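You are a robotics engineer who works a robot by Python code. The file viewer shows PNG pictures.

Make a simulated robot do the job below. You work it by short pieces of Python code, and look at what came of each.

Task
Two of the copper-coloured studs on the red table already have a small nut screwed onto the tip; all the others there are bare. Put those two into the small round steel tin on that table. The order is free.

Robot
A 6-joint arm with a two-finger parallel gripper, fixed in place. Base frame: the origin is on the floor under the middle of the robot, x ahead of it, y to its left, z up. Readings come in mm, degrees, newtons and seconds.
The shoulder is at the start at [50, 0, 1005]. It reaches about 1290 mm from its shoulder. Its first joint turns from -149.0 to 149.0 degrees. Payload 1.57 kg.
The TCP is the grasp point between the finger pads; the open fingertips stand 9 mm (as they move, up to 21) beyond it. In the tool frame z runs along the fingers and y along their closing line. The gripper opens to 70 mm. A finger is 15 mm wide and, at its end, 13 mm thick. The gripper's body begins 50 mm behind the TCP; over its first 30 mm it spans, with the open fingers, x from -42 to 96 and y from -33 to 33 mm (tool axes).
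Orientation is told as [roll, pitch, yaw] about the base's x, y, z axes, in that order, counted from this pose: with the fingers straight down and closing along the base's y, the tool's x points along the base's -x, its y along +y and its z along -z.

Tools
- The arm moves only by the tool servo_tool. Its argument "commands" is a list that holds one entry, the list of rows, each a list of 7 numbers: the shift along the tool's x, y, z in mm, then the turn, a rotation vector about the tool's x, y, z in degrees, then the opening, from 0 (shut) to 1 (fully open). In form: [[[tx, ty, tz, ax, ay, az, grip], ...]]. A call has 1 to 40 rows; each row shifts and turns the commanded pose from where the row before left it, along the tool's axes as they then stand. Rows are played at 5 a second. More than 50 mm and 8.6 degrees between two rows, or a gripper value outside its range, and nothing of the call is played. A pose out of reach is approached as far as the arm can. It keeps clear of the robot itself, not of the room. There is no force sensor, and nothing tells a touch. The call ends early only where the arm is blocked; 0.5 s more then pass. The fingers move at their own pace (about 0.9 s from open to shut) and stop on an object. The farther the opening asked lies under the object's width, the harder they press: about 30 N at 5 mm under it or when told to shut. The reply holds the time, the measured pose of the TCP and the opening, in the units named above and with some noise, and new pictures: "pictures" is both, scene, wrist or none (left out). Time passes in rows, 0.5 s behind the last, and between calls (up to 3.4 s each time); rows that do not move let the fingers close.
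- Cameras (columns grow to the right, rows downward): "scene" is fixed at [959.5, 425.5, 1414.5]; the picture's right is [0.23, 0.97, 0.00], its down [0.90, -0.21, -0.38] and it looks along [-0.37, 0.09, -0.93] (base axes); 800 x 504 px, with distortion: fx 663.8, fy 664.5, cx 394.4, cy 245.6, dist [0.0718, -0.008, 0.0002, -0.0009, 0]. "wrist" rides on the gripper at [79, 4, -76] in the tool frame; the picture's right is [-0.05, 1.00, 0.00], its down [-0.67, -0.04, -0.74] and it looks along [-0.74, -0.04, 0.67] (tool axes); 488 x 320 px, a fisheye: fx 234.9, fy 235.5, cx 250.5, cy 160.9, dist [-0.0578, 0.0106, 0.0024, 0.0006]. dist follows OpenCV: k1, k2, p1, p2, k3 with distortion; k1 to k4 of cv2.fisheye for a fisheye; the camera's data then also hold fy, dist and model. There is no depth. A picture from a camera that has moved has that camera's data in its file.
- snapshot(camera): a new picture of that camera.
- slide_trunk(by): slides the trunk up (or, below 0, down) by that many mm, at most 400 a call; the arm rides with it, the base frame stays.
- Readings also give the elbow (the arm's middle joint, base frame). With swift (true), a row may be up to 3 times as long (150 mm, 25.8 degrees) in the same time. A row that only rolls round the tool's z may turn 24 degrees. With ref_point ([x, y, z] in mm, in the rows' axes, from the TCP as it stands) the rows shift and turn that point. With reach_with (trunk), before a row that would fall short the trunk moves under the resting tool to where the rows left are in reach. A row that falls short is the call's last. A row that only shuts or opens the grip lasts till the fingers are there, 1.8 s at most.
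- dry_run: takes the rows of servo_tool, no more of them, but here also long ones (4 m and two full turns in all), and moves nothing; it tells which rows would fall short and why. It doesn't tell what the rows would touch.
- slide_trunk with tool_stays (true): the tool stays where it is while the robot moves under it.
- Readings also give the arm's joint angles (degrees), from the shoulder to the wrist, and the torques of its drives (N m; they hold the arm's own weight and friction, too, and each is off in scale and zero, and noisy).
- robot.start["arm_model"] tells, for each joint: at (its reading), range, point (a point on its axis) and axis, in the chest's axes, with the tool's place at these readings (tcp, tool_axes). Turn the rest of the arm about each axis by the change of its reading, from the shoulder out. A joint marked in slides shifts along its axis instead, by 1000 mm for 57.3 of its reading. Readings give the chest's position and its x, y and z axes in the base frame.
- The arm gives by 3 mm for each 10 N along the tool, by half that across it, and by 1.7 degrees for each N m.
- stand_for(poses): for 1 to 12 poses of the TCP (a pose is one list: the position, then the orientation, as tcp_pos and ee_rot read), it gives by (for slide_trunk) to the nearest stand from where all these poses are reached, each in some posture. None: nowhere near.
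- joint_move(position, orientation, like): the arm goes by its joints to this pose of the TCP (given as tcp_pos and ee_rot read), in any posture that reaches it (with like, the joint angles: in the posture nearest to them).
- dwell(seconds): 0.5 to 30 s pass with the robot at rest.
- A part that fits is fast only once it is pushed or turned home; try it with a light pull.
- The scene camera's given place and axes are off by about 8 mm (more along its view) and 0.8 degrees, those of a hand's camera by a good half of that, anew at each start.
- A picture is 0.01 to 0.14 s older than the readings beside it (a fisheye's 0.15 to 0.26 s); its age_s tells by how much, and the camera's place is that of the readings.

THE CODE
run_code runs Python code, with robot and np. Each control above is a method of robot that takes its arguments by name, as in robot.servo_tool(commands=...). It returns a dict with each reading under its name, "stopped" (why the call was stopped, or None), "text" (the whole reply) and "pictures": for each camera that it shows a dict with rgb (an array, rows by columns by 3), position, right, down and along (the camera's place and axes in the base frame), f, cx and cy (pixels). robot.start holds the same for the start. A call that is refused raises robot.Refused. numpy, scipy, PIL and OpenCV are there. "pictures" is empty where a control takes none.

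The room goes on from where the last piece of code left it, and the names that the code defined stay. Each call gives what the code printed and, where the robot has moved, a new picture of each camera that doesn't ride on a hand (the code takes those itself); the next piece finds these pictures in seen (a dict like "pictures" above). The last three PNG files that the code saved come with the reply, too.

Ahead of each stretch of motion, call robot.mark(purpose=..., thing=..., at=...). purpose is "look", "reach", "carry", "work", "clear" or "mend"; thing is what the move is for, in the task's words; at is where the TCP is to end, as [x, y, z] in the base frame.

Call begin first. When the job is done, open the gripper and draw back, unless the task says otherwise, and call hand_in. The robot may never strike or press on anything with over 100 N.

Request:
begin()

```text
The code runs in /workdir/runs/start0.
clock: 0.0
tcp_pos: [620.8, 190.5, 818.4]
ee_rot: [0.0, -0.1, 0.0]
gripper_width: 69.5
joint angles: [-18.4, 0.0, 4.2, 2.7, 0.0, -90.0, 18.4]
joint torques: [-0.06, 0.18, 0.12, 0.33, 0.01, -0.01, 0.01]
elbow: [525.7, 159.3, 1003.0]
trunk travel left (down, up): [-500.0, 470.0]
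chest position: [0.7, -0.1, 1004.4]
chest axes: [[1.0, 0.0, -0.0001], [0.0, 1.0, 0.0], [0.0001, 0.0, 1.0]]
at 0 s; pictures: scene
```

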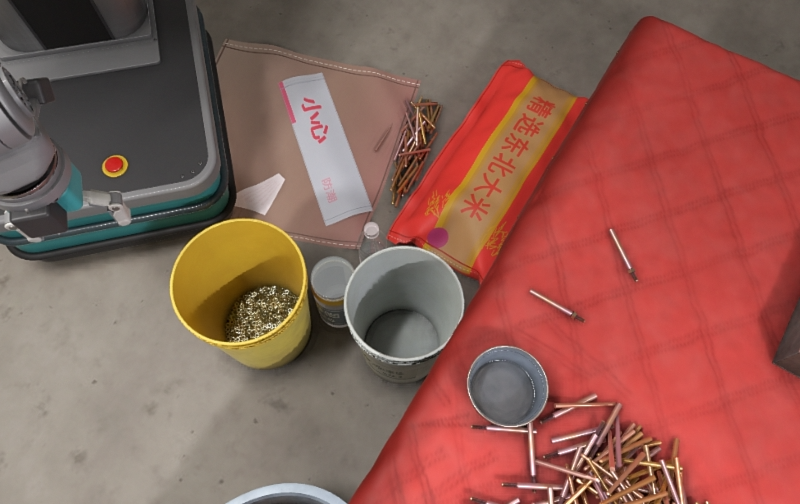

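```python
import cv2, pprint
from PIL import Image
s=robot.start
for k,v in s.items():
    if k=='pictures':
        for c,d in v.items():
            print(c,{a:(b if a!='rgb' else b.shape) for a,b in d.items()})
    else: print(k, v)
im=s['pictures']['scene']['rgb']
def crop(im,x0,y0,x1,y1,k,name):
    c=cv2.resize(np.ascontiguousarray(im[y0:y1,x0:x1]),None,fx=k,fy=k,interpolation=cv2.INTER_CUBIC)
    Image.fromarray(c).save(name)
crop(im,500,210,680,340,6,'a.png')
crop(im,450,330,720,504,5,'b.png')
r=robot.snapshot(camera='wrist')
print({a:(b if a!='rgb' else b.shape) for a,b in r['pictures']['wrist'].items()})
crop(r['pictures']['wrist']['rgb'],0,0,488,320,2,'c.png')
```

```text
stopped None
text clock: 0.0
tcp_pos: [620.8, 190.5, 818.4]
ee_rot: [0.0, -0.1, 0.0]
gripper_width: 69.5
joint angles: [-18.4, 0.0, 4.2, 2.7, 0.0, -90.0, 18.4]
joint torques: [-0.06, 0.18, 0.12, 0.33, 0.01, -0.01, 0.01]
elbow: [525.7, 159.3, 1003.0]
trunk travel left (down, up): [-500.0, 470.0]
chest position: [0.7, -0.1, 1004.4]
chest axes: [[1.0, 0.0, -0.0001], [0.0, 1.0, 0.0], [0.0001, 0.0, 1.0]]
clock 0.0
tcp_pos [620.8, 190.5, 818.4]
ee_rot [0.0, -0.1, 0.0]
gripper_width 69.5
joint angles [-18.4, 0.0, 4.2, 2.7, 0.0, -90.0, 18.4]
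joint torques [-0.06, 0.18, 0.12, 0.33, 0.01, -0.01, 0.01]
elbow [525.7, 159.3, 1003.0]
trunk travel left (down, up) [-500.0, 470.0]
chest position [0.7, -0.1, 1004.4]
chest axes [[1.0, 0.0, -0.0001], [0.0, 1.0, 0.0], [0.0001, 0.0, 1.0]]
scene {'position': array([ 959.5,  425.5, 1414.5]), 'right': array([0.2267, 0.974 , 0.    ]), 'down': array([ 0.9012, -0.2098, -0.3792]), 'along': array([-0.3693,  0.086 , -0.9253]), 'f': 663.8, 'cx': 394.4, 'cy': 245.6, 'fy': 664.5, 'dist': array([ 0.0718, -0.008 ,  0.0002, -0.0009,  0.    ]), 'model': 'radial', 'age_s': 0.044, 'rgb': (504, 800, 3)}
wrist {'position': array([541.4, 193.9, 895. ]), 'right': array([5.230e-02, 9.986e-01, 7.000e-04]), 'down': array([ 0.6656, -0.0354,  0.7454]), 'along': array([ 0.7444, -0.0386, -0.6666]), 'f': 234.9, 'cx': 250.5, 'cy': 160.9, 'fy': 235.5, 'dist': array([-0.0578,  0.0106,  0.0024,  0.0006]), 'model': 'fisheye', 'age_s': 0.258, 'rgb': (320, 488, 3)}
arm_model {'at': [-18.44, 0.0, 4.2, 2.72, 0.02, -89.98, 18.43], 'range': [[-147.0, 147.0], [0.0, 0.0], [0.0, 18.0], [0.0, 18.0], [-164.0, 164.0], [-115.0, 115.0], [-172.0, 172.0]], 'point': [[49.9, 0.0, -109.8], [49.9, 0.0, 0.2], [460.9, 137.0, 0.2], [525.0, 158.4, 0.2], [525.0, 158.4, 0.2], [619.9, 190.0, 0.2], [619.9, 190.0, -64.8]], 'axis': [[0.0001, 0.0, -1.0], [0.0, 0.0, 0.0], [0.9487, 0.3163, 0.0001], [0.9487, 0.3163, 0.0001], [0.9487, 0.3163, 0.0001], [0.3163, -0.9487, -0.0003], [0.0003, 0.0004, -1.0]], 'slides': [False, False, True, True, False, False, False], 'tcp': [619.9, 190.1, -185.9], 'tool_axes': [[-1.0, -0.0001, -0.0003], [-0.0001, 1.0, 0.0004], [0.0003, 0.0004, -1.0]]}
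{'position': array([541.4, 193.9, 895. ]), 'right': array([5.230e-02, 9.986e-01, 7.000e-04]), 'down': array([ 0.6656, -0.0354,  0.7454]), 'along': array([ 0.7444, -0.0386, -0.6666]), 'f': 234.9, 'cx': 250.5, 'cy': 160.9, 'fy': 235.5, 'dist': array([-0.0578,  0.0106,  0.0024,  0.0006]), 'model': 'fisheye', 'age_s': 0.258, 'rgb': (320, 488, 3)}
at 0 s; pictures: a.png, b.png, c.png
```

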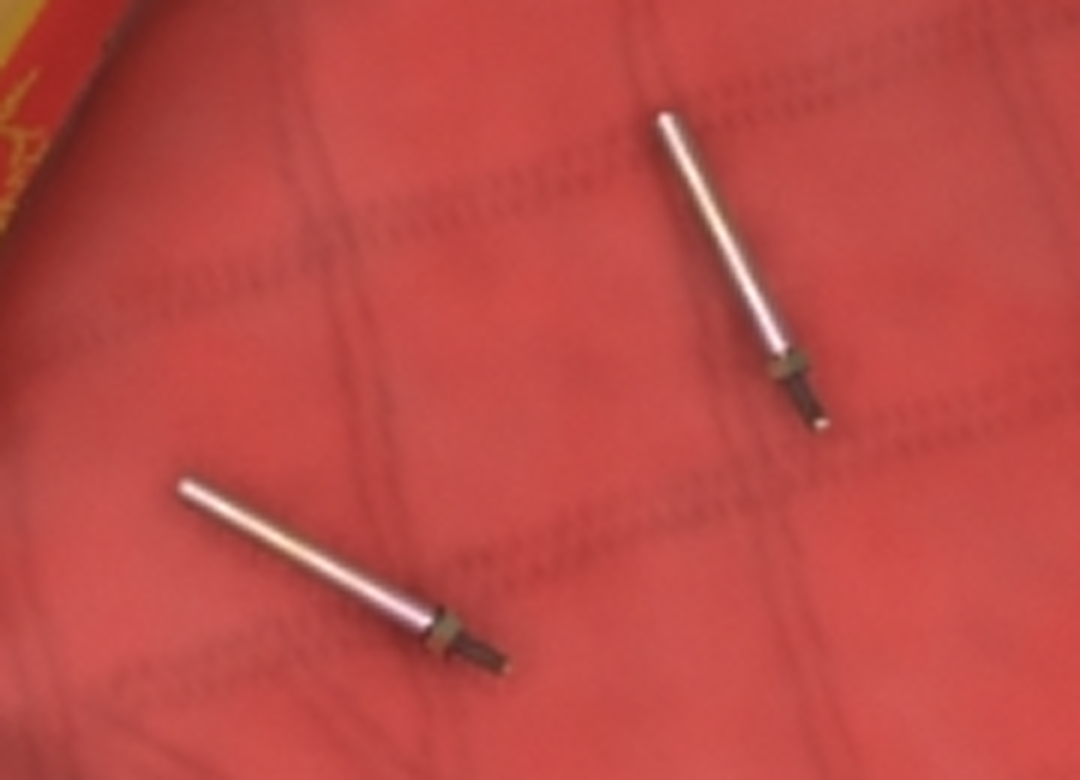

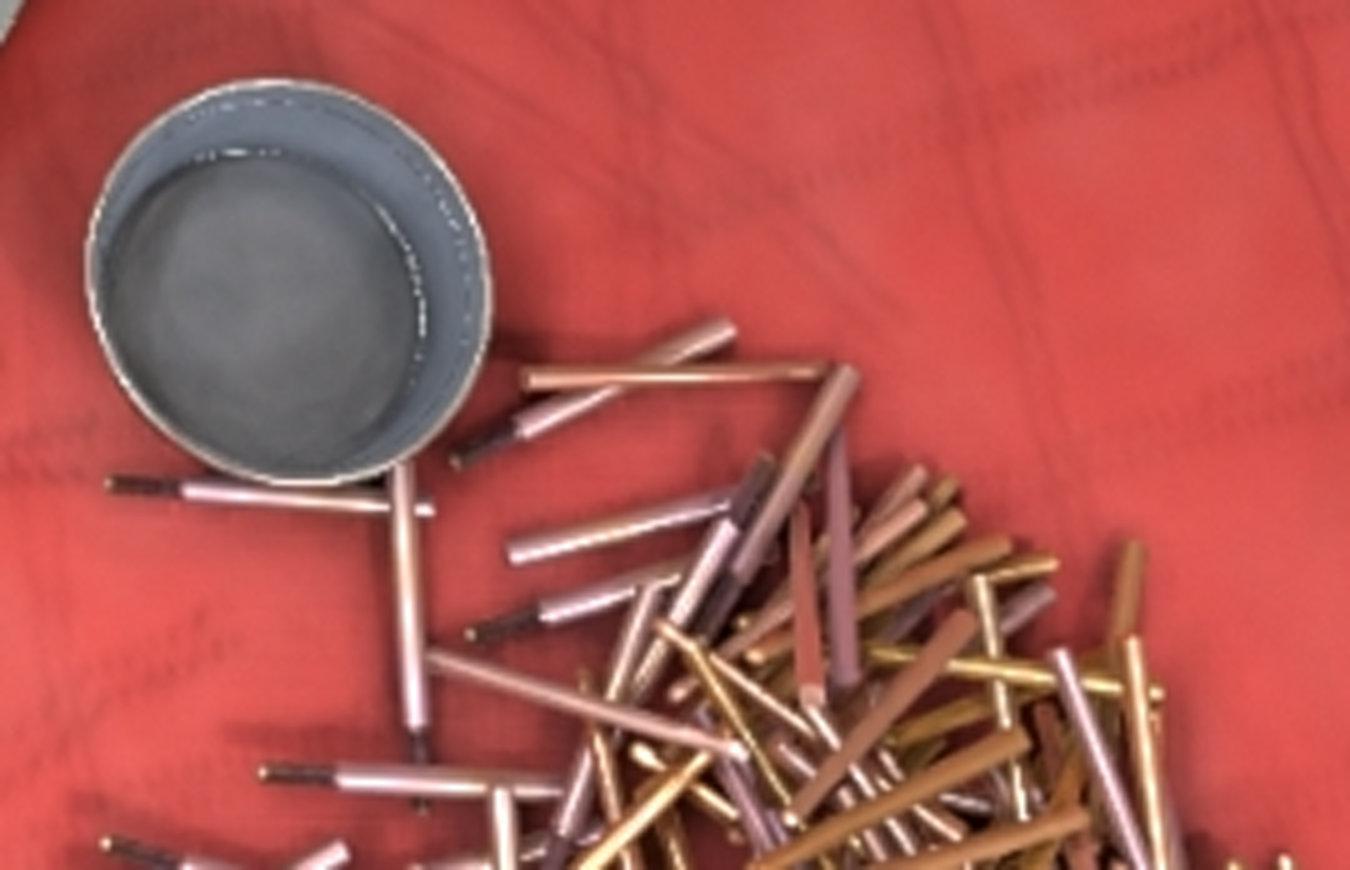

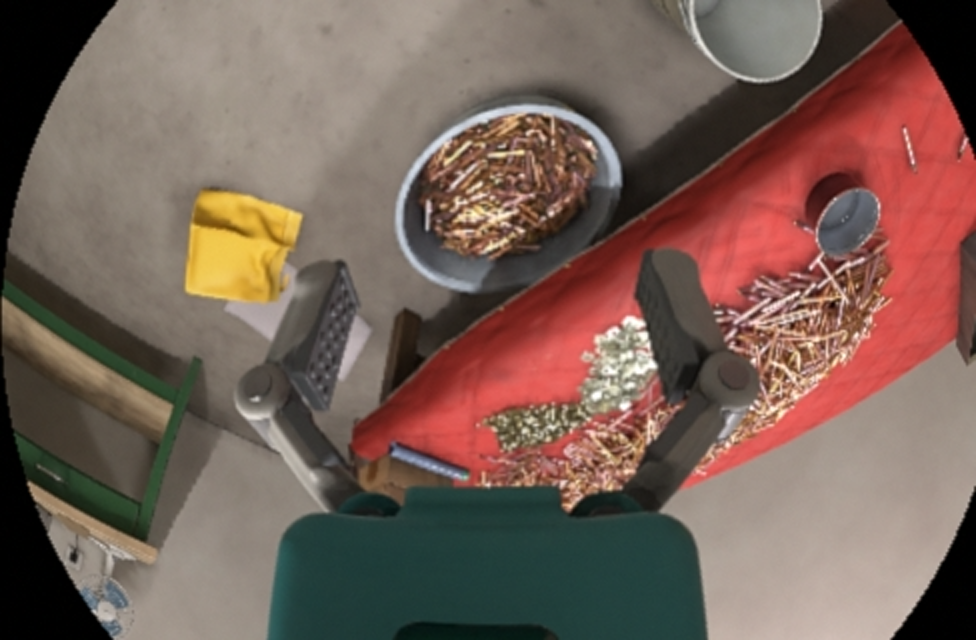

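```python
from scipy.spatial.transform import Rotation as Rot
def ray(c,u,v):
    K=np.array([[c['f'],0,c['cx']],[0,c['fy'],c['cy']],[0,0,1]])
    p=np.array([[[u,v]]],float)
    if c['model']=='fisheye': q=cv2.fisheye.undistortPoints(p,K,np.array(c['dist']))[0,0]
    else: q=cv2.undistortPoints(p,K,np.array(c['dist']))[0,0]
    d=q[0]*c['right']+q[1]*c['down']+c['along']
    return np.array(c['position']),d/np.linalg.norm(d)
def proj(c,P):
    K=np.array([[c['f'],0,c['cx']],[0,c['fy'],c['cy']],[0,0,1]])
    P=np.atleast_2d(P)-c['position']
    Q=np.stack([P@c['right'],P@c['down'],P@c['along']],1)
    if c['model']=='fisheye': return cv2.fisheye.projectPoints(Q[:,None],np.zeros(3),np.zeros(3),K,np.array(c['dist']))[0][:,0]
    return cv2.projectPoints(Q,np.zeros(3),np.zeros(3),K,np.array(c['dist']))[0][:,0]
def tri(rs):
    A=np.zeros((3,3));b=np.zeros(3)
    for o,d in rs:
        M=np.eye(3)-np.outer(d,d);A+=M;b+=M@o
    P=np.linalg.solve(A,b)
    return P,[round(float(np.linalg.norm(np.cross(P-o,d))),1) for o,d in rs]
def onz(c,u,v,z):
    o,d=ray(c,u,v);return o+d*(z-o[2])/d[2]
S0=s['pictures']['scene'];W0=r['pictures']['wrist']
crop(W0['rgb'],390,40,488,140,10,'c.png')
def px(x,y,x0,y0,k): return (x0+(x+.5)/k-.5,y0+(y+.5)/k-.5)
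A_back=px(180,485,500,210,6);A_tip=px(508,668,500,210,6);A_nut=px(443,632,500,210,6)
B_back=px(663,114,500,210,6);B_tip=px(823,428,500,210,6);B_nut=px(788,365,500,210,6)
print(tri([ray(S0,*A_back),ray(W0,*px(905,126,0,0,2))]))
print(tri([ray(S0,*A_tip),ray(W0,*px(914,171,0,0,2))]))
print(tri([ray(S0,*px(290,281,450,330,5)),ray(W0,*px(848,222,0,0,2))]))
```

```text
(array([685.67041096, 703.8394711 , 454.65783904]), [9.9, 9.9])
(array([750.12111144, 768.90742437, 449.81594005]), [8.0, 8.0])
(array([824.34006391, 620.76845362, 493.10477621]), [7.2, 7.2])
at 0 s; pictures: c.png
```

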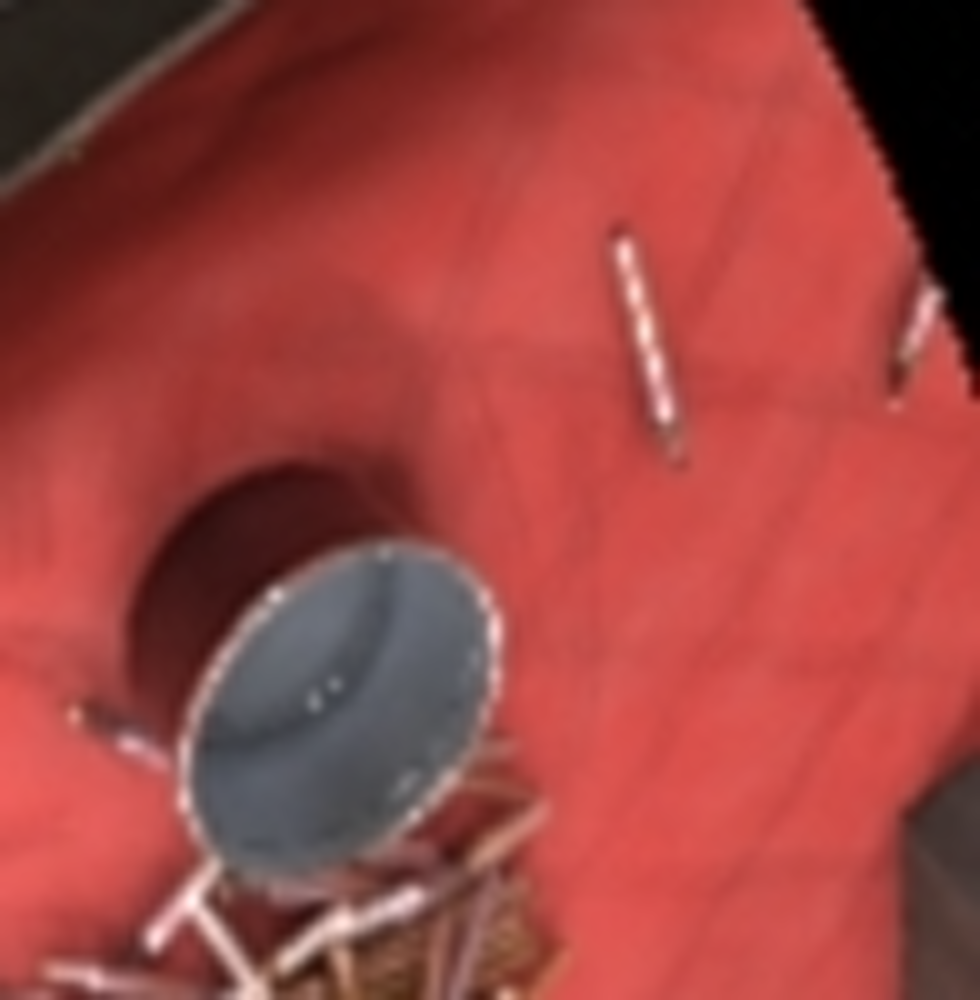

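```python
w=lambda x,y:px(x,y,390,40,10)
print(tri([ray(S0,*A_back),ray(W0,*w(620,230))]))
print(tri([ray(S0,*A_tip),ray(W0,*w(680,462))]))
print(tri([ray(S0,*B_tip),ray(W0,*w(895,404))]))
for z in (430,450):
    for n,p in dict(Ab=A_back,An=A_nut,At=A_tip,Bb=B_back,Bn=B_nut,Bt=B_tip).items():
        P=onz(S0,*p,z);print(z,n,P.round(1),np.hypot(P[0]-50,P[1]).round())
for z in (490,500,510):
    print([onz(S0,*px(*p,450,330,5),z).round(1) for p in [(88,270),(492,295),(280,80),(315,484)]])
def Rof(e): return Rot.from_euler('xyz',e,degrees=True).as_matrix()@np.diag([-1,1,-1.])
print(Rof([0,0,0]))
for rows in ([[0,0,30,0,0,0,1]],[[0,0,100,0,0,0,1]],[[-100,540,0,0,0,-40,1]],[[-100,540,250,0,0,-40,1]]):
    print(robot.dry_run(commands=[rows])['text'])
print(robot.stand_for(poses=[[718,736,455,0,0,45],[660,865,455,0,0,10],[824,620,540,0,0,40]]))
```

```text
(array([685.84201008, 703.95760692, 452.47262991]), [9.0, 9.0])
(array([750.0479301 , 768.26704689, 453.33119836]), [8.9, 8.9])
(array([708.60751822, 864.09804067, 457.49305449]), [9.1, 9.1])
430 Ab [687.5 704.8 430. ] 950.0
430 An [740.1 757.8 430. ] 1025.0
430 At [752.7 770.6 430. ] 1043.0
430 Bb [616.4 861.8 430. ] 1031.0
430 Bn [691.4 868.3 430. ] 1080.0
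430 Bt [709.8 870.8 430. ] 1093.0
450 Ab [693.1 699.1 450. ] 950.0
450 An [744.5 751.  450. ] 1023.0
450 At [756.9 763.6 450. ] 1041.0
450 Bb [623.4 852.9 450. ] 1028.0
450 Bn [696.8 859.3 450. ] 1076.0
450 Bt [714.8 861.8 450. ] 1088.0
[array([813.9, 562.8, 490. ]), array([845.1, 669.1, 490. ]), array([774.7, 629.9, 490. ]), array([882.3, 606.9, 490. ])]
[array([815.5, 561.3, 500. ]), array([846.3, 666.4, 500. ]), array([776.7, 627.7, 500. ]), array([883.2, 604.9, 500. ])]
[array([817.1, 559.8, 510. ]), array([847.6, 663.8, 510. ]), array([778.7, 625.5, 510. ]), array([884. , 602.9, 510. ])]
[[-1.  0.  0.]
 [ 0.  1.  0.]
 [ 0.  0. -1.]]
would fall short: row 1 (row 1: the arm can't take that pose from this posture; short by 30.0 mm and 0.0 degrees; no clear posture reaches the last pose from here; with reach_with the robot looks for a place from which the rows are in reach)
would fall short: row 1 (row 1: the arm can't take that pose from this posture; short by 99.0 mm and 0.0 degrees; the last pose is in reach with the trunk moved by -100.0 mm; with reach_with the robot looks for a place from which the rows are in reach)
every row is in reach
would fall short: row 1 (row 1: the arm can't take that pose from this posture; short by 601.0 mm and 40.0 degrees; the last pose is in reach with the trunk moved by -250.0 mm; with reach_with the robot looks for a place from which the rows are in reach)
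{'stopped': None, 'text': 'by: None', 'by': None, 'pictures': {}}
at 0 s; pictures: scene
```

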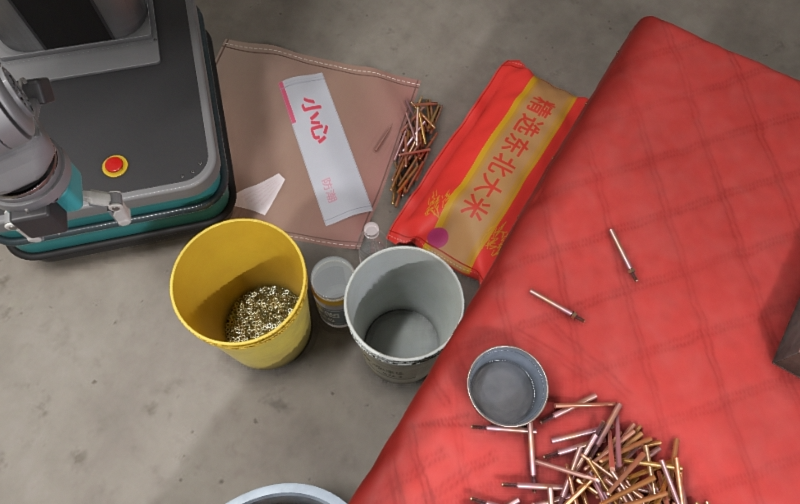

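```python
def avg(cam,n=6):
    rs=[robot.snapshot(camera=cam) for _ in range(n)]
    c=dict(rs[-1]['pictures'][cam])
    c['rgb']=np.mean([q['pictures'][cam]['rgb'].astype(float) for q in rs],0).round().astype(np.uint8)
    for k in ('position','right','down','along'): c[k]=np.mean([q['pictures'][cam][k] for q in rs],0)
    return c,rs
W0,rs=avg('wrist')
print(rs[0].keys(), rs[0]['text'])
print([q['pictures']['wrist']['position'] for q in rs])
def gam(im,g=0.6): return (255*(im/255.)**g).astype(np.uint8)
crop(gam(W0['rgb']),110,115,200,225,10,'a.png')
crop(gam(W0['rgb']),300,115,390,225,10,'b.png')
T0=np.array(s['tcp_pos']);R0=Rof(s['ee_rot'])
for p in [(7.5,35,9),(-7.5,35,9),(7.5,-35,9),(-7.5,-35,9),(7.5,48,9),(7.5,-48,9),(0,0,0)]:
    print(p,proj(W0,T0+R0@np.array(p)).round(1))
```

```text
dict_keys(['stopped', 'text', 'taken', 'pictures']) taken
[array([541.4, 193.9, 895. ]), array([541.4, 193.9, 895. ]), array([541.4, 193.9, 895. ]), array([541.4, 193.9, 895. ]), array([541.4, 193.9, 895. ]), array([541.4, 193.9, 895. ])]
(7.5, 35, 9) [[322.7 125.8]]
(-7.5, 35, 9) [[318.3 147.6]]
(7.5, -35, 9) [[180.9 131.5]]
(-7.5, -35, 9) [[187.8 152.4]]
(7.5, 48, 9) [[346.7 125.9]]
(7.5, -48, 9) [[157.8 133.3]]
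(0, 0, 0) [[252.  152.1]]
at 0 s; pictures: a.png, b.png
```

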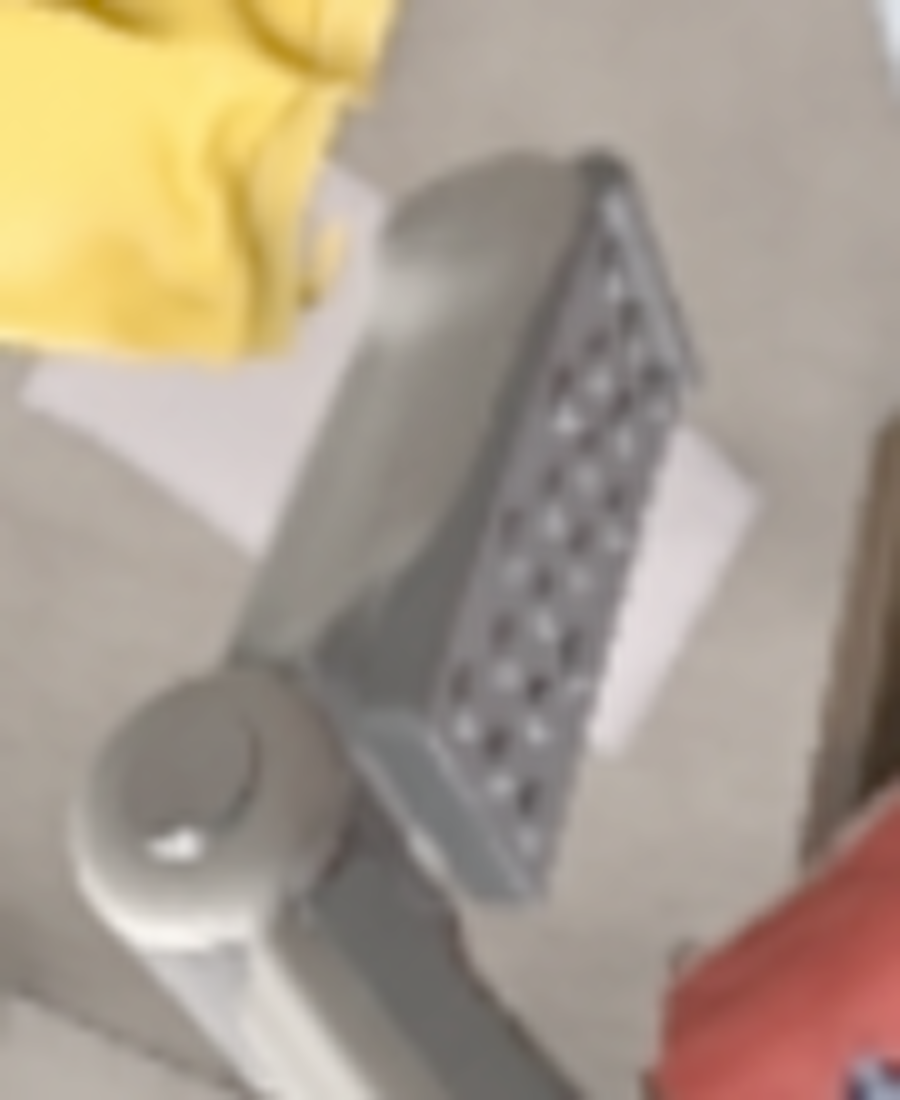

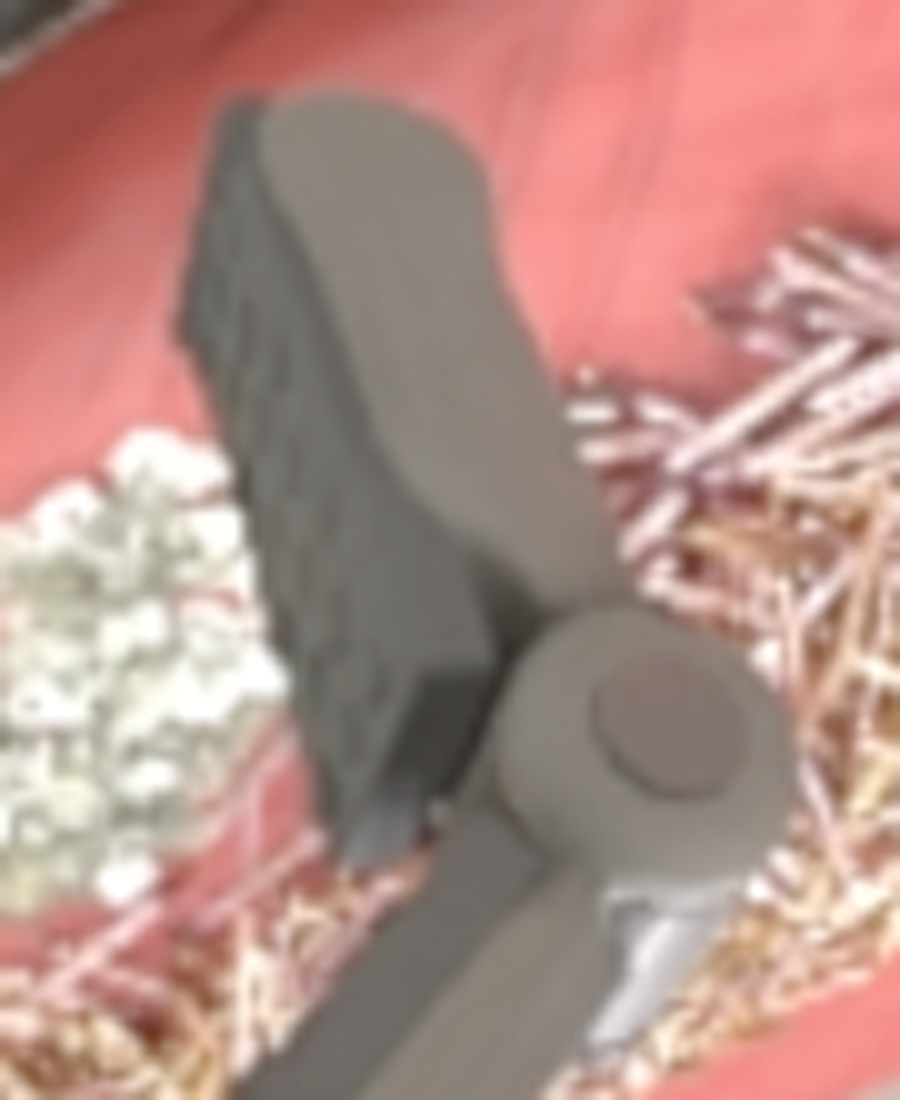

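```python
cur=dict(p=np.array([620.3,190.3,818.4]),yaw=0.0,g=1.0)
def plan(xy,yaw,g,N=None,vmax=42,g_end=1.0):
    p0=cur['p'].copy();p1=np.array([xy[0],xy[1],p0[2]])
    D=np.linalg.norm(p1-p0);da=yaw-cur['yaw']
    if N is None: N=int(max(2,np.ceil(1.5*D/vmax),np.ceil(1.5*abs(da)/7.5)))
    rows=[];pp=p0;yy=cur['yaw']
    for i in range(1,N+1):
        t=i/N;u=3*t*t-2*t**3
        p=p0+(p1-p0)*u;y=cur['yaw']+da*u
        d=Rof([0,0,yy]).T@(p-pp)
        gg=cur['g']+(g-cur['g'])*min(1,t/g_end)
        rows.append([float(d[0]),float(d[1]),0.,0.,0.,float(-(y-yy)),float(gg)])
        pp=p;yy=y
    return rows,p1
def show(r): print({k:r.get(k) for k in ('stopped','clock','tcp_pos','ee_rot','gripper_width','joint angles','joint torques','chest position')})
def go(xy,yaw,g,**k):
    rows,p1=plan(xy,yaw,g,**k)
    d=robot.dry_run(commands=[rows])['text']
    assert 'every row' in d,d
    r=robot.servo_tool(commands=[rows]);cur.update(p=p1,yaw=yaw,g=g);show(r);return r
def trunk(by):
    r=robot.slide_trunk(by=float(by));cur['p'][2]+=by;show(r);return r
views={}
def look(name,r):
    c,_=avg('wrist',4);c['tcp']=np.array(r['tcp_pos']);c['rot']=np.array(r['ee_rot']);c['w']=r['gripper_width'];views[name]=c;return c
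W0['tcp']=T0;W0['rot']=np.array(s['ee_rot']);W0['w']=69.5;views['start']=W0
robot.mark(purpose='reach',thing='first stud with a nut',at=[719,735,473])
r=go((719,735),45.0,0.4)
c=look('A0',r);crop(c['rgb'],0,0,488,320,2,'a.png')
r=trunk(-250)
c=look('A1',r);crop(c['rgb'],0,0,488,320,2,'b.png')
```

```text
{'stopped': None, 'clock': 4.4, 'tcp_pos': [718.6, 735.8, 818.3], 'ee_rot': [0.0, -0.2, 45.0], 'gripper_width': 28.2, 'joint angles': [-47.7, 0.0, 15.3, 14.1, 0.1, -89.8, 2.8], 'joint torques': [-0.19, 0.19, -0.3, -0.32, 0.06, 0.05, 0.04], 'chest position': [0.7, -0.0, 1004.4]}
{'stopped': None, 'clock': 7.6, 'tcp_pos': [719.0, 735.0, 567.9], 'ee_rot': [0.2, -0.3, 44.9], 'gripper_width': 28.2, 'joint angles': [-47.7, 0.0, 15.3, 14.1, 0.1, -89.8, 2.8], 'joint torques': [0.17, 0.2, 0.4, 0.33, 0.05, -0.04, 0.01], 'chest position': [-1.6, -0.4, 753.4]}
at 8 s; pictures: scene, a.png, b.png
```

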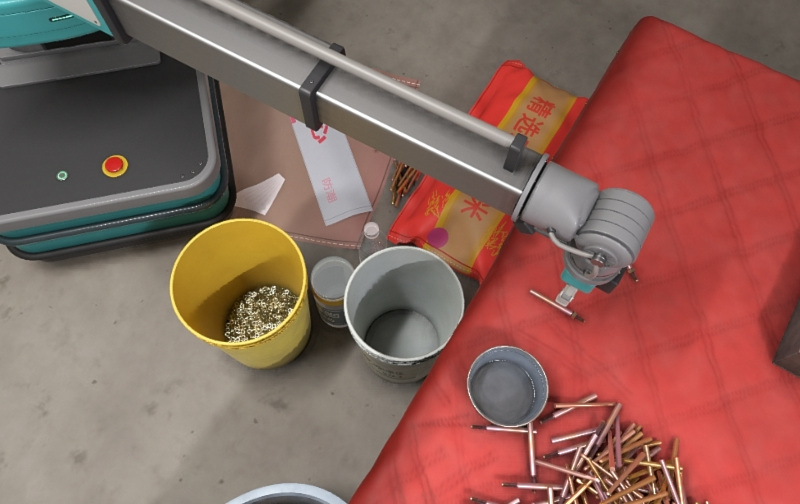

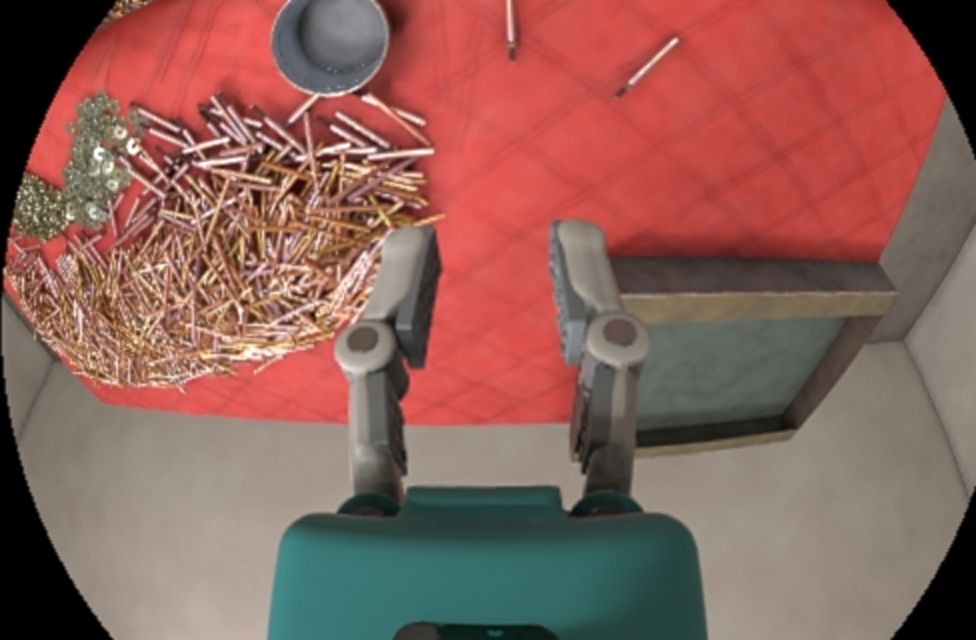

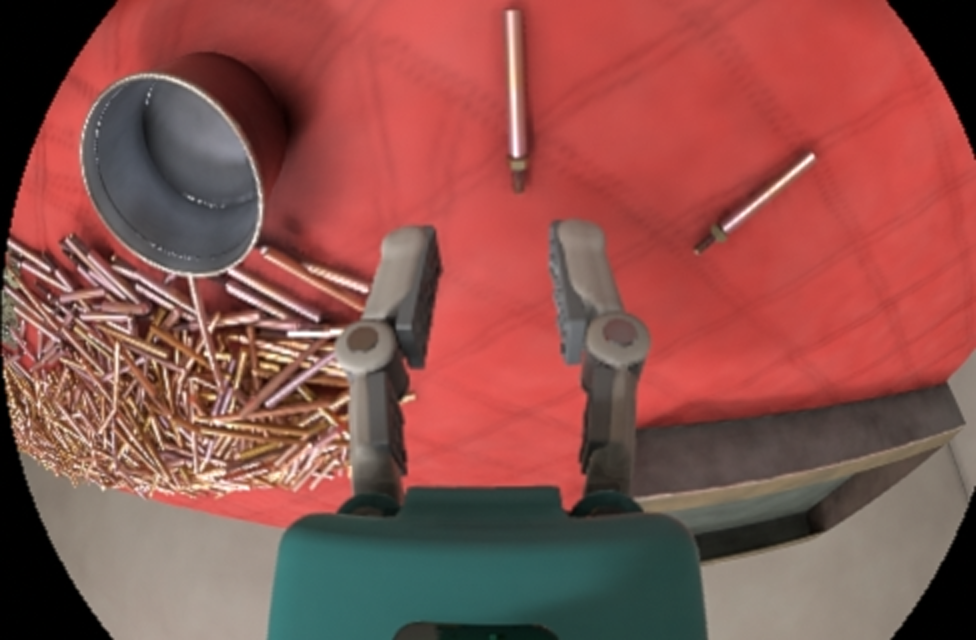

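```python
def tile(items,k,name,g=1.0):
    ims=[cv2.resize(np.ascontiguousarray(gam(im,g)[y0:y1,x0:x1]),None,fx=k,fy=k,interpolation=cv2.INTER_CUBIC) for im,x0,y0,x1,y1 in items]
    H=max(i.shape[0] for i in ims)
    Image.fromarray(np.hstack([np.pad(i,((0,H-i.shape[0]),(0,0),(0,0))) for i in ims])).save(name)
a0=views['A0']['rgb'];a1=views['A1']['rgb']
tile([(a1,240,0,280,105),(a1,340,65,420,135)],10,'a.png')
tile([(a0,240,0,280,60),(a0,300,0,350,60)],12,'b.png')
tile([(a1,185,100,305,195)],10,'c.png',0.7)
```

```text
at 8 s; pictures: a.png, b.png, c.png
```

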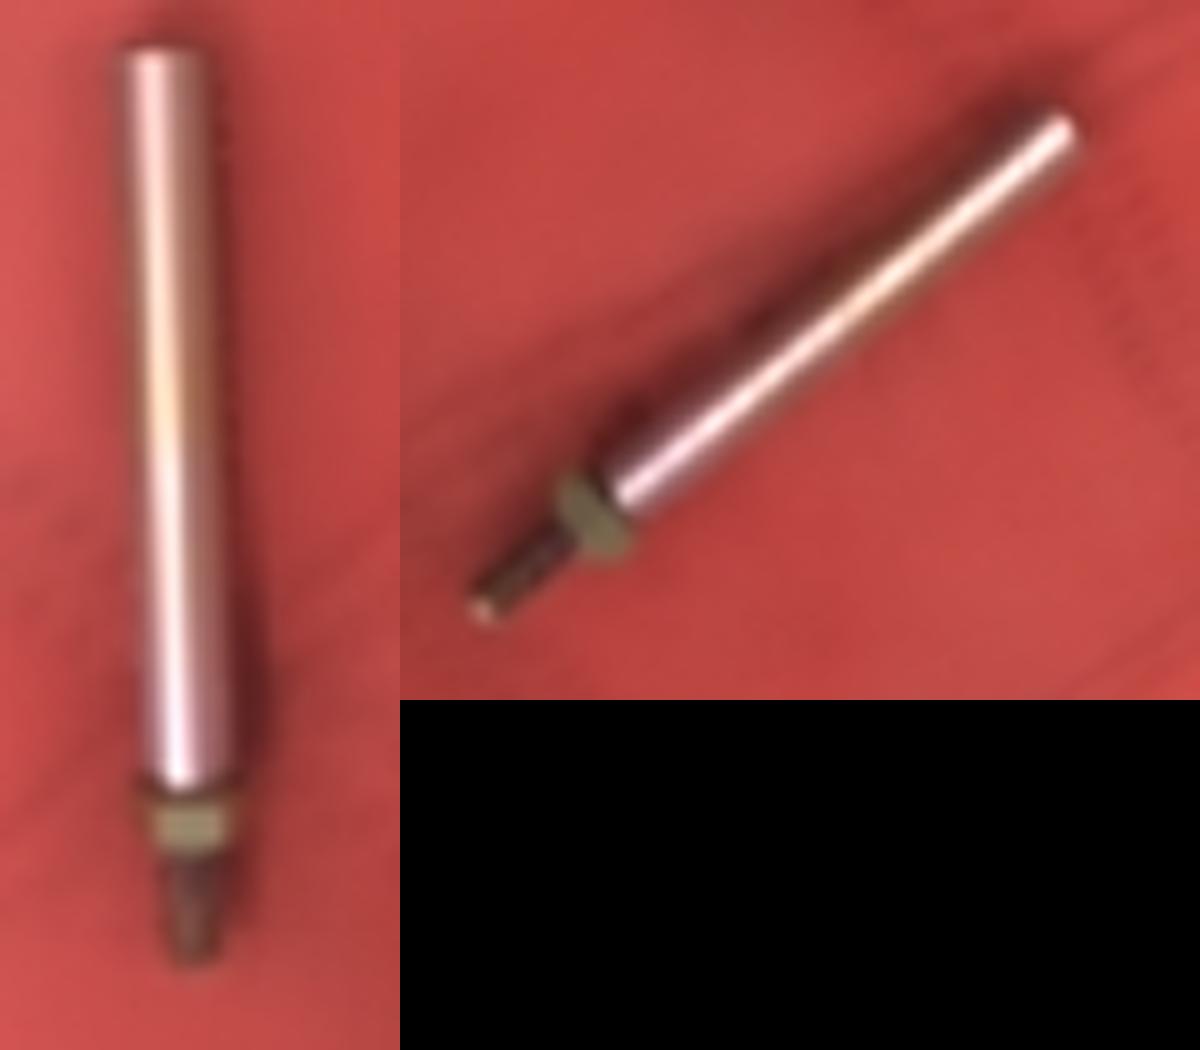

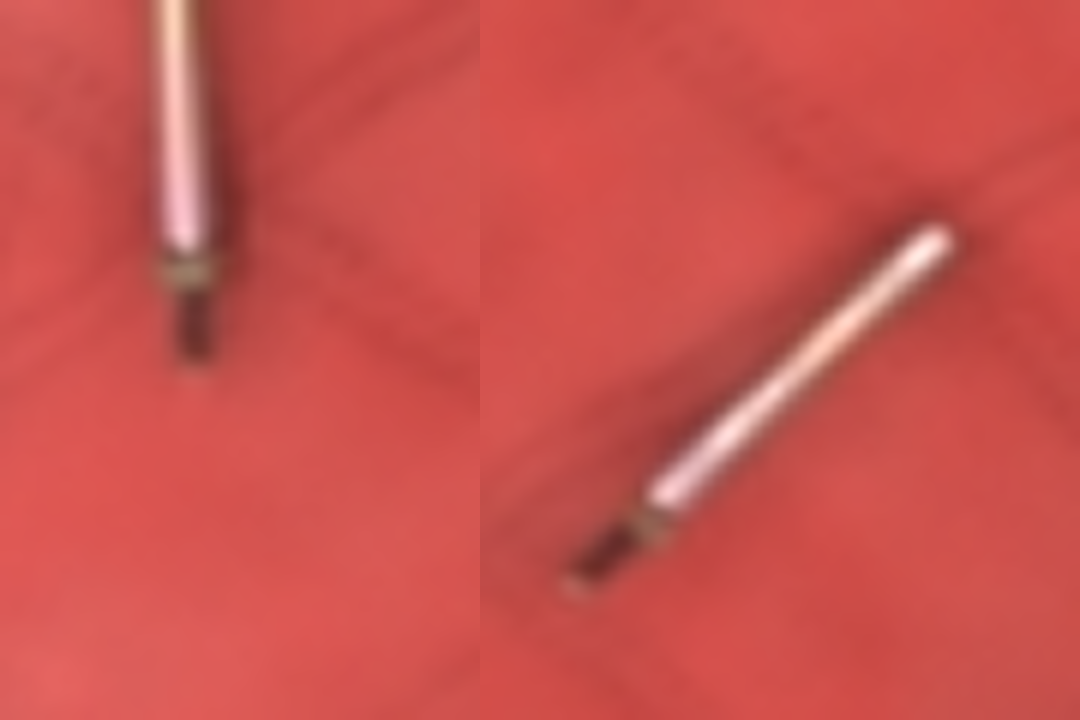

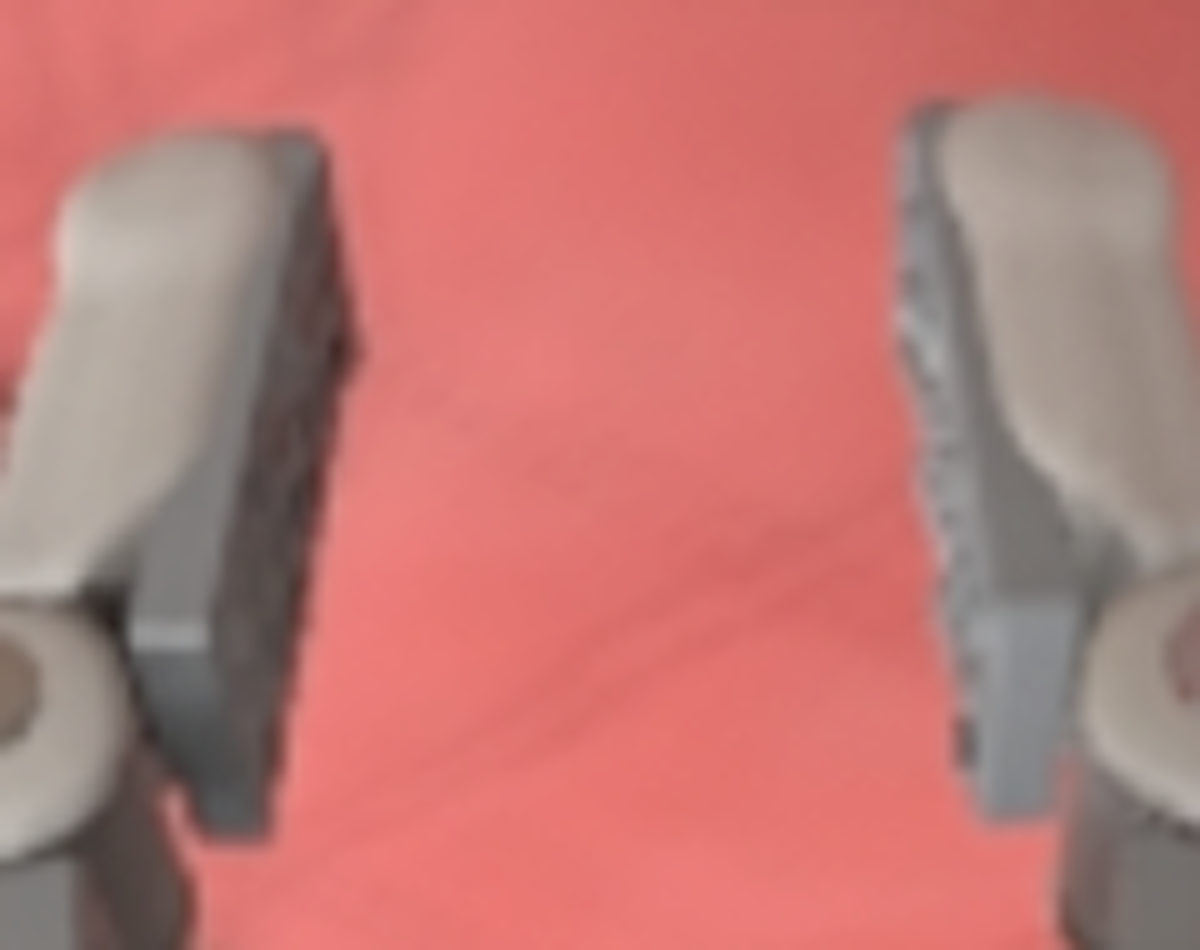

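```python
from scipy.optimize import least_squares
obs=[]
def add(v,n,uv,sg=0.5): obs.append((v,n,np.array(uv,float),sg))
add('scene','Ab',A_back);add('scene','An',A_nut);add('scene','At',A_tip)
add('scene','Bb',B_back);add('scene','Bn',B_nut);add('scene','Bt',B_tip)
add('start','Ab',w(620,232),0.8);add('start','At',w(680,462),0.8);add('start','Bt',w(895,404),0.8)
f=lambda x,y:px(x,y,240,0,10)
add('A1','Ab',f(165,45));add('A1','An',f(190,812),0.7);add('A1','At',f(194,965),0.7)
f=lambda x,y:px(x-400,y,340,65,10)
add('A1','Bb',f(1072,127));add('A1','Bn',f(597,515));add('A1','Bt',f(482,612))
f=lambda x,y:px(x,y,240,0,12)
add('A0','An',f(188,268));add('A0','At',f(196,372))
f=lambda x,y:px(x-480,y,300,0,12)
add('A0','Bb',f(947,230));add('A0','Bn',f(652,525));add('A0','Bt',f(575,587))
# fingers: (opening key, side, near/far, tip/base)
fo=[]
f=lambda x,y:px(x,y,110,115,10)
fo+=[(69.5,-1,1,0,f(620,155)),(69.5,-1,-1,0,f(700,380)),(69.5,-1,1,1,f(430,725)),(69.5,-1,-1,1,f(540,900))]
f=lambda x,y:px(x,y,300,115,10)
fo+=[(69.5,1,1,0,f(222,100)),(69.5,1,-1,0,f(178,330)),(69.5,1,1,1,f(415,672)),(69.5,1,-1,1,f(345,865))]
f=lambda x,y:px(x,y,185,100,10)
fo+=[(28.2,-1,1,0,f(322,135)),(28.2,-1,-1,0,f(362,355)),(28.2,-1,1,1,f(212,635)),(28.2,-1,-1,1,f(270,840)),
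     (28.2,1,1,0,f(908,105)),(28.2,1,-1,0,f(893,335)),(28.2,1,1,1,f(985,603)),(28.2,1,-1,1,f(980,822))]
# nominal hand-eye
c=views['start'];R0=Rof(c['rot'])
HE_p=np.mean([Rof(v['rot']).T@(v['position']-v['tcp']) for v in views.values()],0)
HE_R=np.mean([Rof(v['rot']).T@np.stack([v['right'],v['down'],v['along']],1) for v in views.values()],0)
HE_R=Rot.from_matrix(HE_R).as_matrix()
print([ (Rof(v['rot']).T@(v['position']-v['tcp'])).round(2) for v in views.values()])
def mk(base,p,R):
    c=dict(base);c['position']=p;c['right'],c['down'],c['along']=R.T;return c
def rv(a): return Rot.from_rotvec(np.radians(a)).as_matrix()
names=['Ab','An','At','Bb','Bn','Bt']
P0=dict(Ab=[686,704,453],An=[738,756,453],At=[750,768,453],Bb=[617,856,453],Bn=[690,862,453],Bt=[708,864,453])
def unpack(x):
    cams={};vn=list(views)
    hp=HE_p+x[0:3];hR=rv(x[3:6])@HE_R
    cams['tool']=mk(W0,hp,hR)
    cams['scene']=mk(S0,S0['position']+x[6:9],rv(x[9:12])@np.stack([S0['right'],S0['down'],S0['along']],1))
    fp=x[12:17];P={n:x[17+3*i:20+3*i] for i,n in enumerate(names)}
    o=17+3*len(names)
    for i,n in enumerate(vn):
        v=views[n];d=x[o+6*i:o+6*i+6];R=rv(d[3:])@Rof(v['rot'])
        cams[n]=mk(v,v['tcp']+d[:3]+R@hp,R@hR)
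    return cams,fp,P,x[o:]
def res(x):
    cams,fp,P,dv=unpack(x);out=[]
    for v,n,uv,sg in obs: out+=list((proj(cams[v],P[n])[0]-uv)/sg)
    gap,hw,z28,L,z70=fp
    for wv,sd,nf,tb,uv in fo:
        out+=list((proj(cams['tool'],np.array([nf*hw,sd*(wv+gap)/2,(z70 if wv>60 else z28)-tb*L]))[0]-uv)/0.7)
    out+=list(x[0:3]/3)+list(x[3:6]/0.35)+list(x[6:9]/7)+list(x[9:12]/0.6)
    out+=[gap/2,(hw-7.5)/0.5,(z70-9)/0.6]
    out+=list((dv.reshape(-1,6)/np.array([.4,.4,.4,.12,.12,.12])).ravel())
    out+=[(P['Ab'][2]-P['Bb'][2])/0.5,(P['An'][2]-P['Bn'][2])/0.5,(P['At'][2]-P['Bt'][2])/0.5,(P['An'][2]-P['Ab'][2]-1.5)/1,(P['At'][2]-P['An'][2]-0.3)/0.5]
    return np.array(out)
def solve():
    x0=np.r_[np.zeros(12),[0,7.5,19,28,9],np.ravel([P0[n] for n in names]),np.zeros(6*len(views))]
    so=least_squares(res,x0);x=so.x;sd=np.sqrt(np.diag(np.linalg.inv(so.jac.T@so.jac)))
    cams,fp,P,dv=unpack(x)
    print('cost',so.cost*2,len(so.fun)-len(x));print('wrist',x[:6].round(2),sd[:6].round(2));print('scene',x[6:12].round(2));print('fing',fp.round(2),sd[12:17].round(2))
    for i,n in enumerate(names): print(n,P[n].round(1),sd[17+3*i:20+3*i].round(1))
    print(so.fun[:2*len(obs)+2*len(fo)].round(1))
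    return x,cams,P
x,cams,P=solve()
```

```text
[array([ 79.27,   3.4 , -76.74]), array([ 79.91,   2.69, -78.38]), array([ 77.95,   3.38, -77.  ])]
cost 79.0968561795006 57
wrist [-5.54  3.21  4.34  0.31  0.55  0.07] [0.59 0.34 0.9  0.12 0.2  0.16]
scene [ 0.18 -0.03  4.96  0.37  0.42 -0.24]
fing [ 1.51  7.03 20.38 32.62  8.87] [0.41 0.12 0.64 0.34 0.59]
Ab [682.4 710.9 442.9] [0.9 0.9 2. ]
An [736.  763.  443.9] [1.2 1.1 2. ]
At [748.6 775.6 444.2] [1.2 1.2 2. ]
Bb [612.1 868.6 443. ] [1.1 1.6 2.1]
Bn [687.2 874.1 443.8] [1.1 1.7 2. ]
Bt [705.5 875.7 444.1] [1.1 1.7 2. ]
[-0.2 -0.5  0.1  0.6 -0.1  0.4  0.4 -0.2  0.3 -0.2 -0.5 -0.2 -0.5 -0.5
 -0.3  0.6 -0.3 -0.6 -0.1  0.4 -0.1 -0.4  0.3  0.2 -0.2 -0.7  0.5  0.7
  0.3  0.5  0.6  0.   0.2 -0.7 -0.1  0.7 -1.2 -1.1 -0.4  0.5 -0.5  1.1
 -1.2 -1.5 -0.3 -1.1  1.1  1.6  1.2  0.2  1.5 -1.4 -1.  -0.6 -2.8  1.4
 -1.2  0.2 -1.4 -0.8  1.1 -0.8  1.8  0.7  1.5  0.7  3.  -1.  -0.3  0.2
 -2.   0.6]
at 8 s; pictures: none, as the robot has not moved
```

```python
robot.mark(purpose='reach',thing='first stud with a nut',at=[715.5,743,461])
r=go((715.3,743.0),44.5,0.4,N=2)
r=trunk(-80)
c=look('A2',r);print(c['position']);crop(c['rgb'],0,0,488,320,2,'a.png')
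tile([(c['rgb'],215,0,295,170)],7,'b.png')
tile([(c['rgb'],370,100,470,220)],9,'c.png')
```

```text
{'stopped': None, 'clock': 8.2, 'tcp_pos': [715.8, 742.0, 569.6], 'ee_rot': [0.2, -0.3, 44.4], 'gripper_width': 28.2, 'joint angles': [-48.1, 0.0, 15.4, 14.2, 0.1, -89.8, 3.7], 'joint torques': [-0.17, 0.18, -0.11, 0.09, -0.01, -0.08, 0.04], 'chest position': [-1.6, -0.4, 753.6]}
{'stopped': None, 'clock': 9.7, 'tcp_pos': [714.7, 742.1, 488.1], 'ee_rot': [0.2, -0.3, 44.4], 'gripper_width': 28.2, 'joint angles': [-48.1, 0.0, 15.4, 14.1, 0.1, -89.8, 3.7], 'joint torques': [0.05, 0.19, 0.04, 0.0, 0.0, -0.02, 0.01], 'chest position': [-0.6, 0.7, 673.6]}
[655.5 689.7 564.8]
at 10 s; pictures: scene, a.png, b.png, c.png
```

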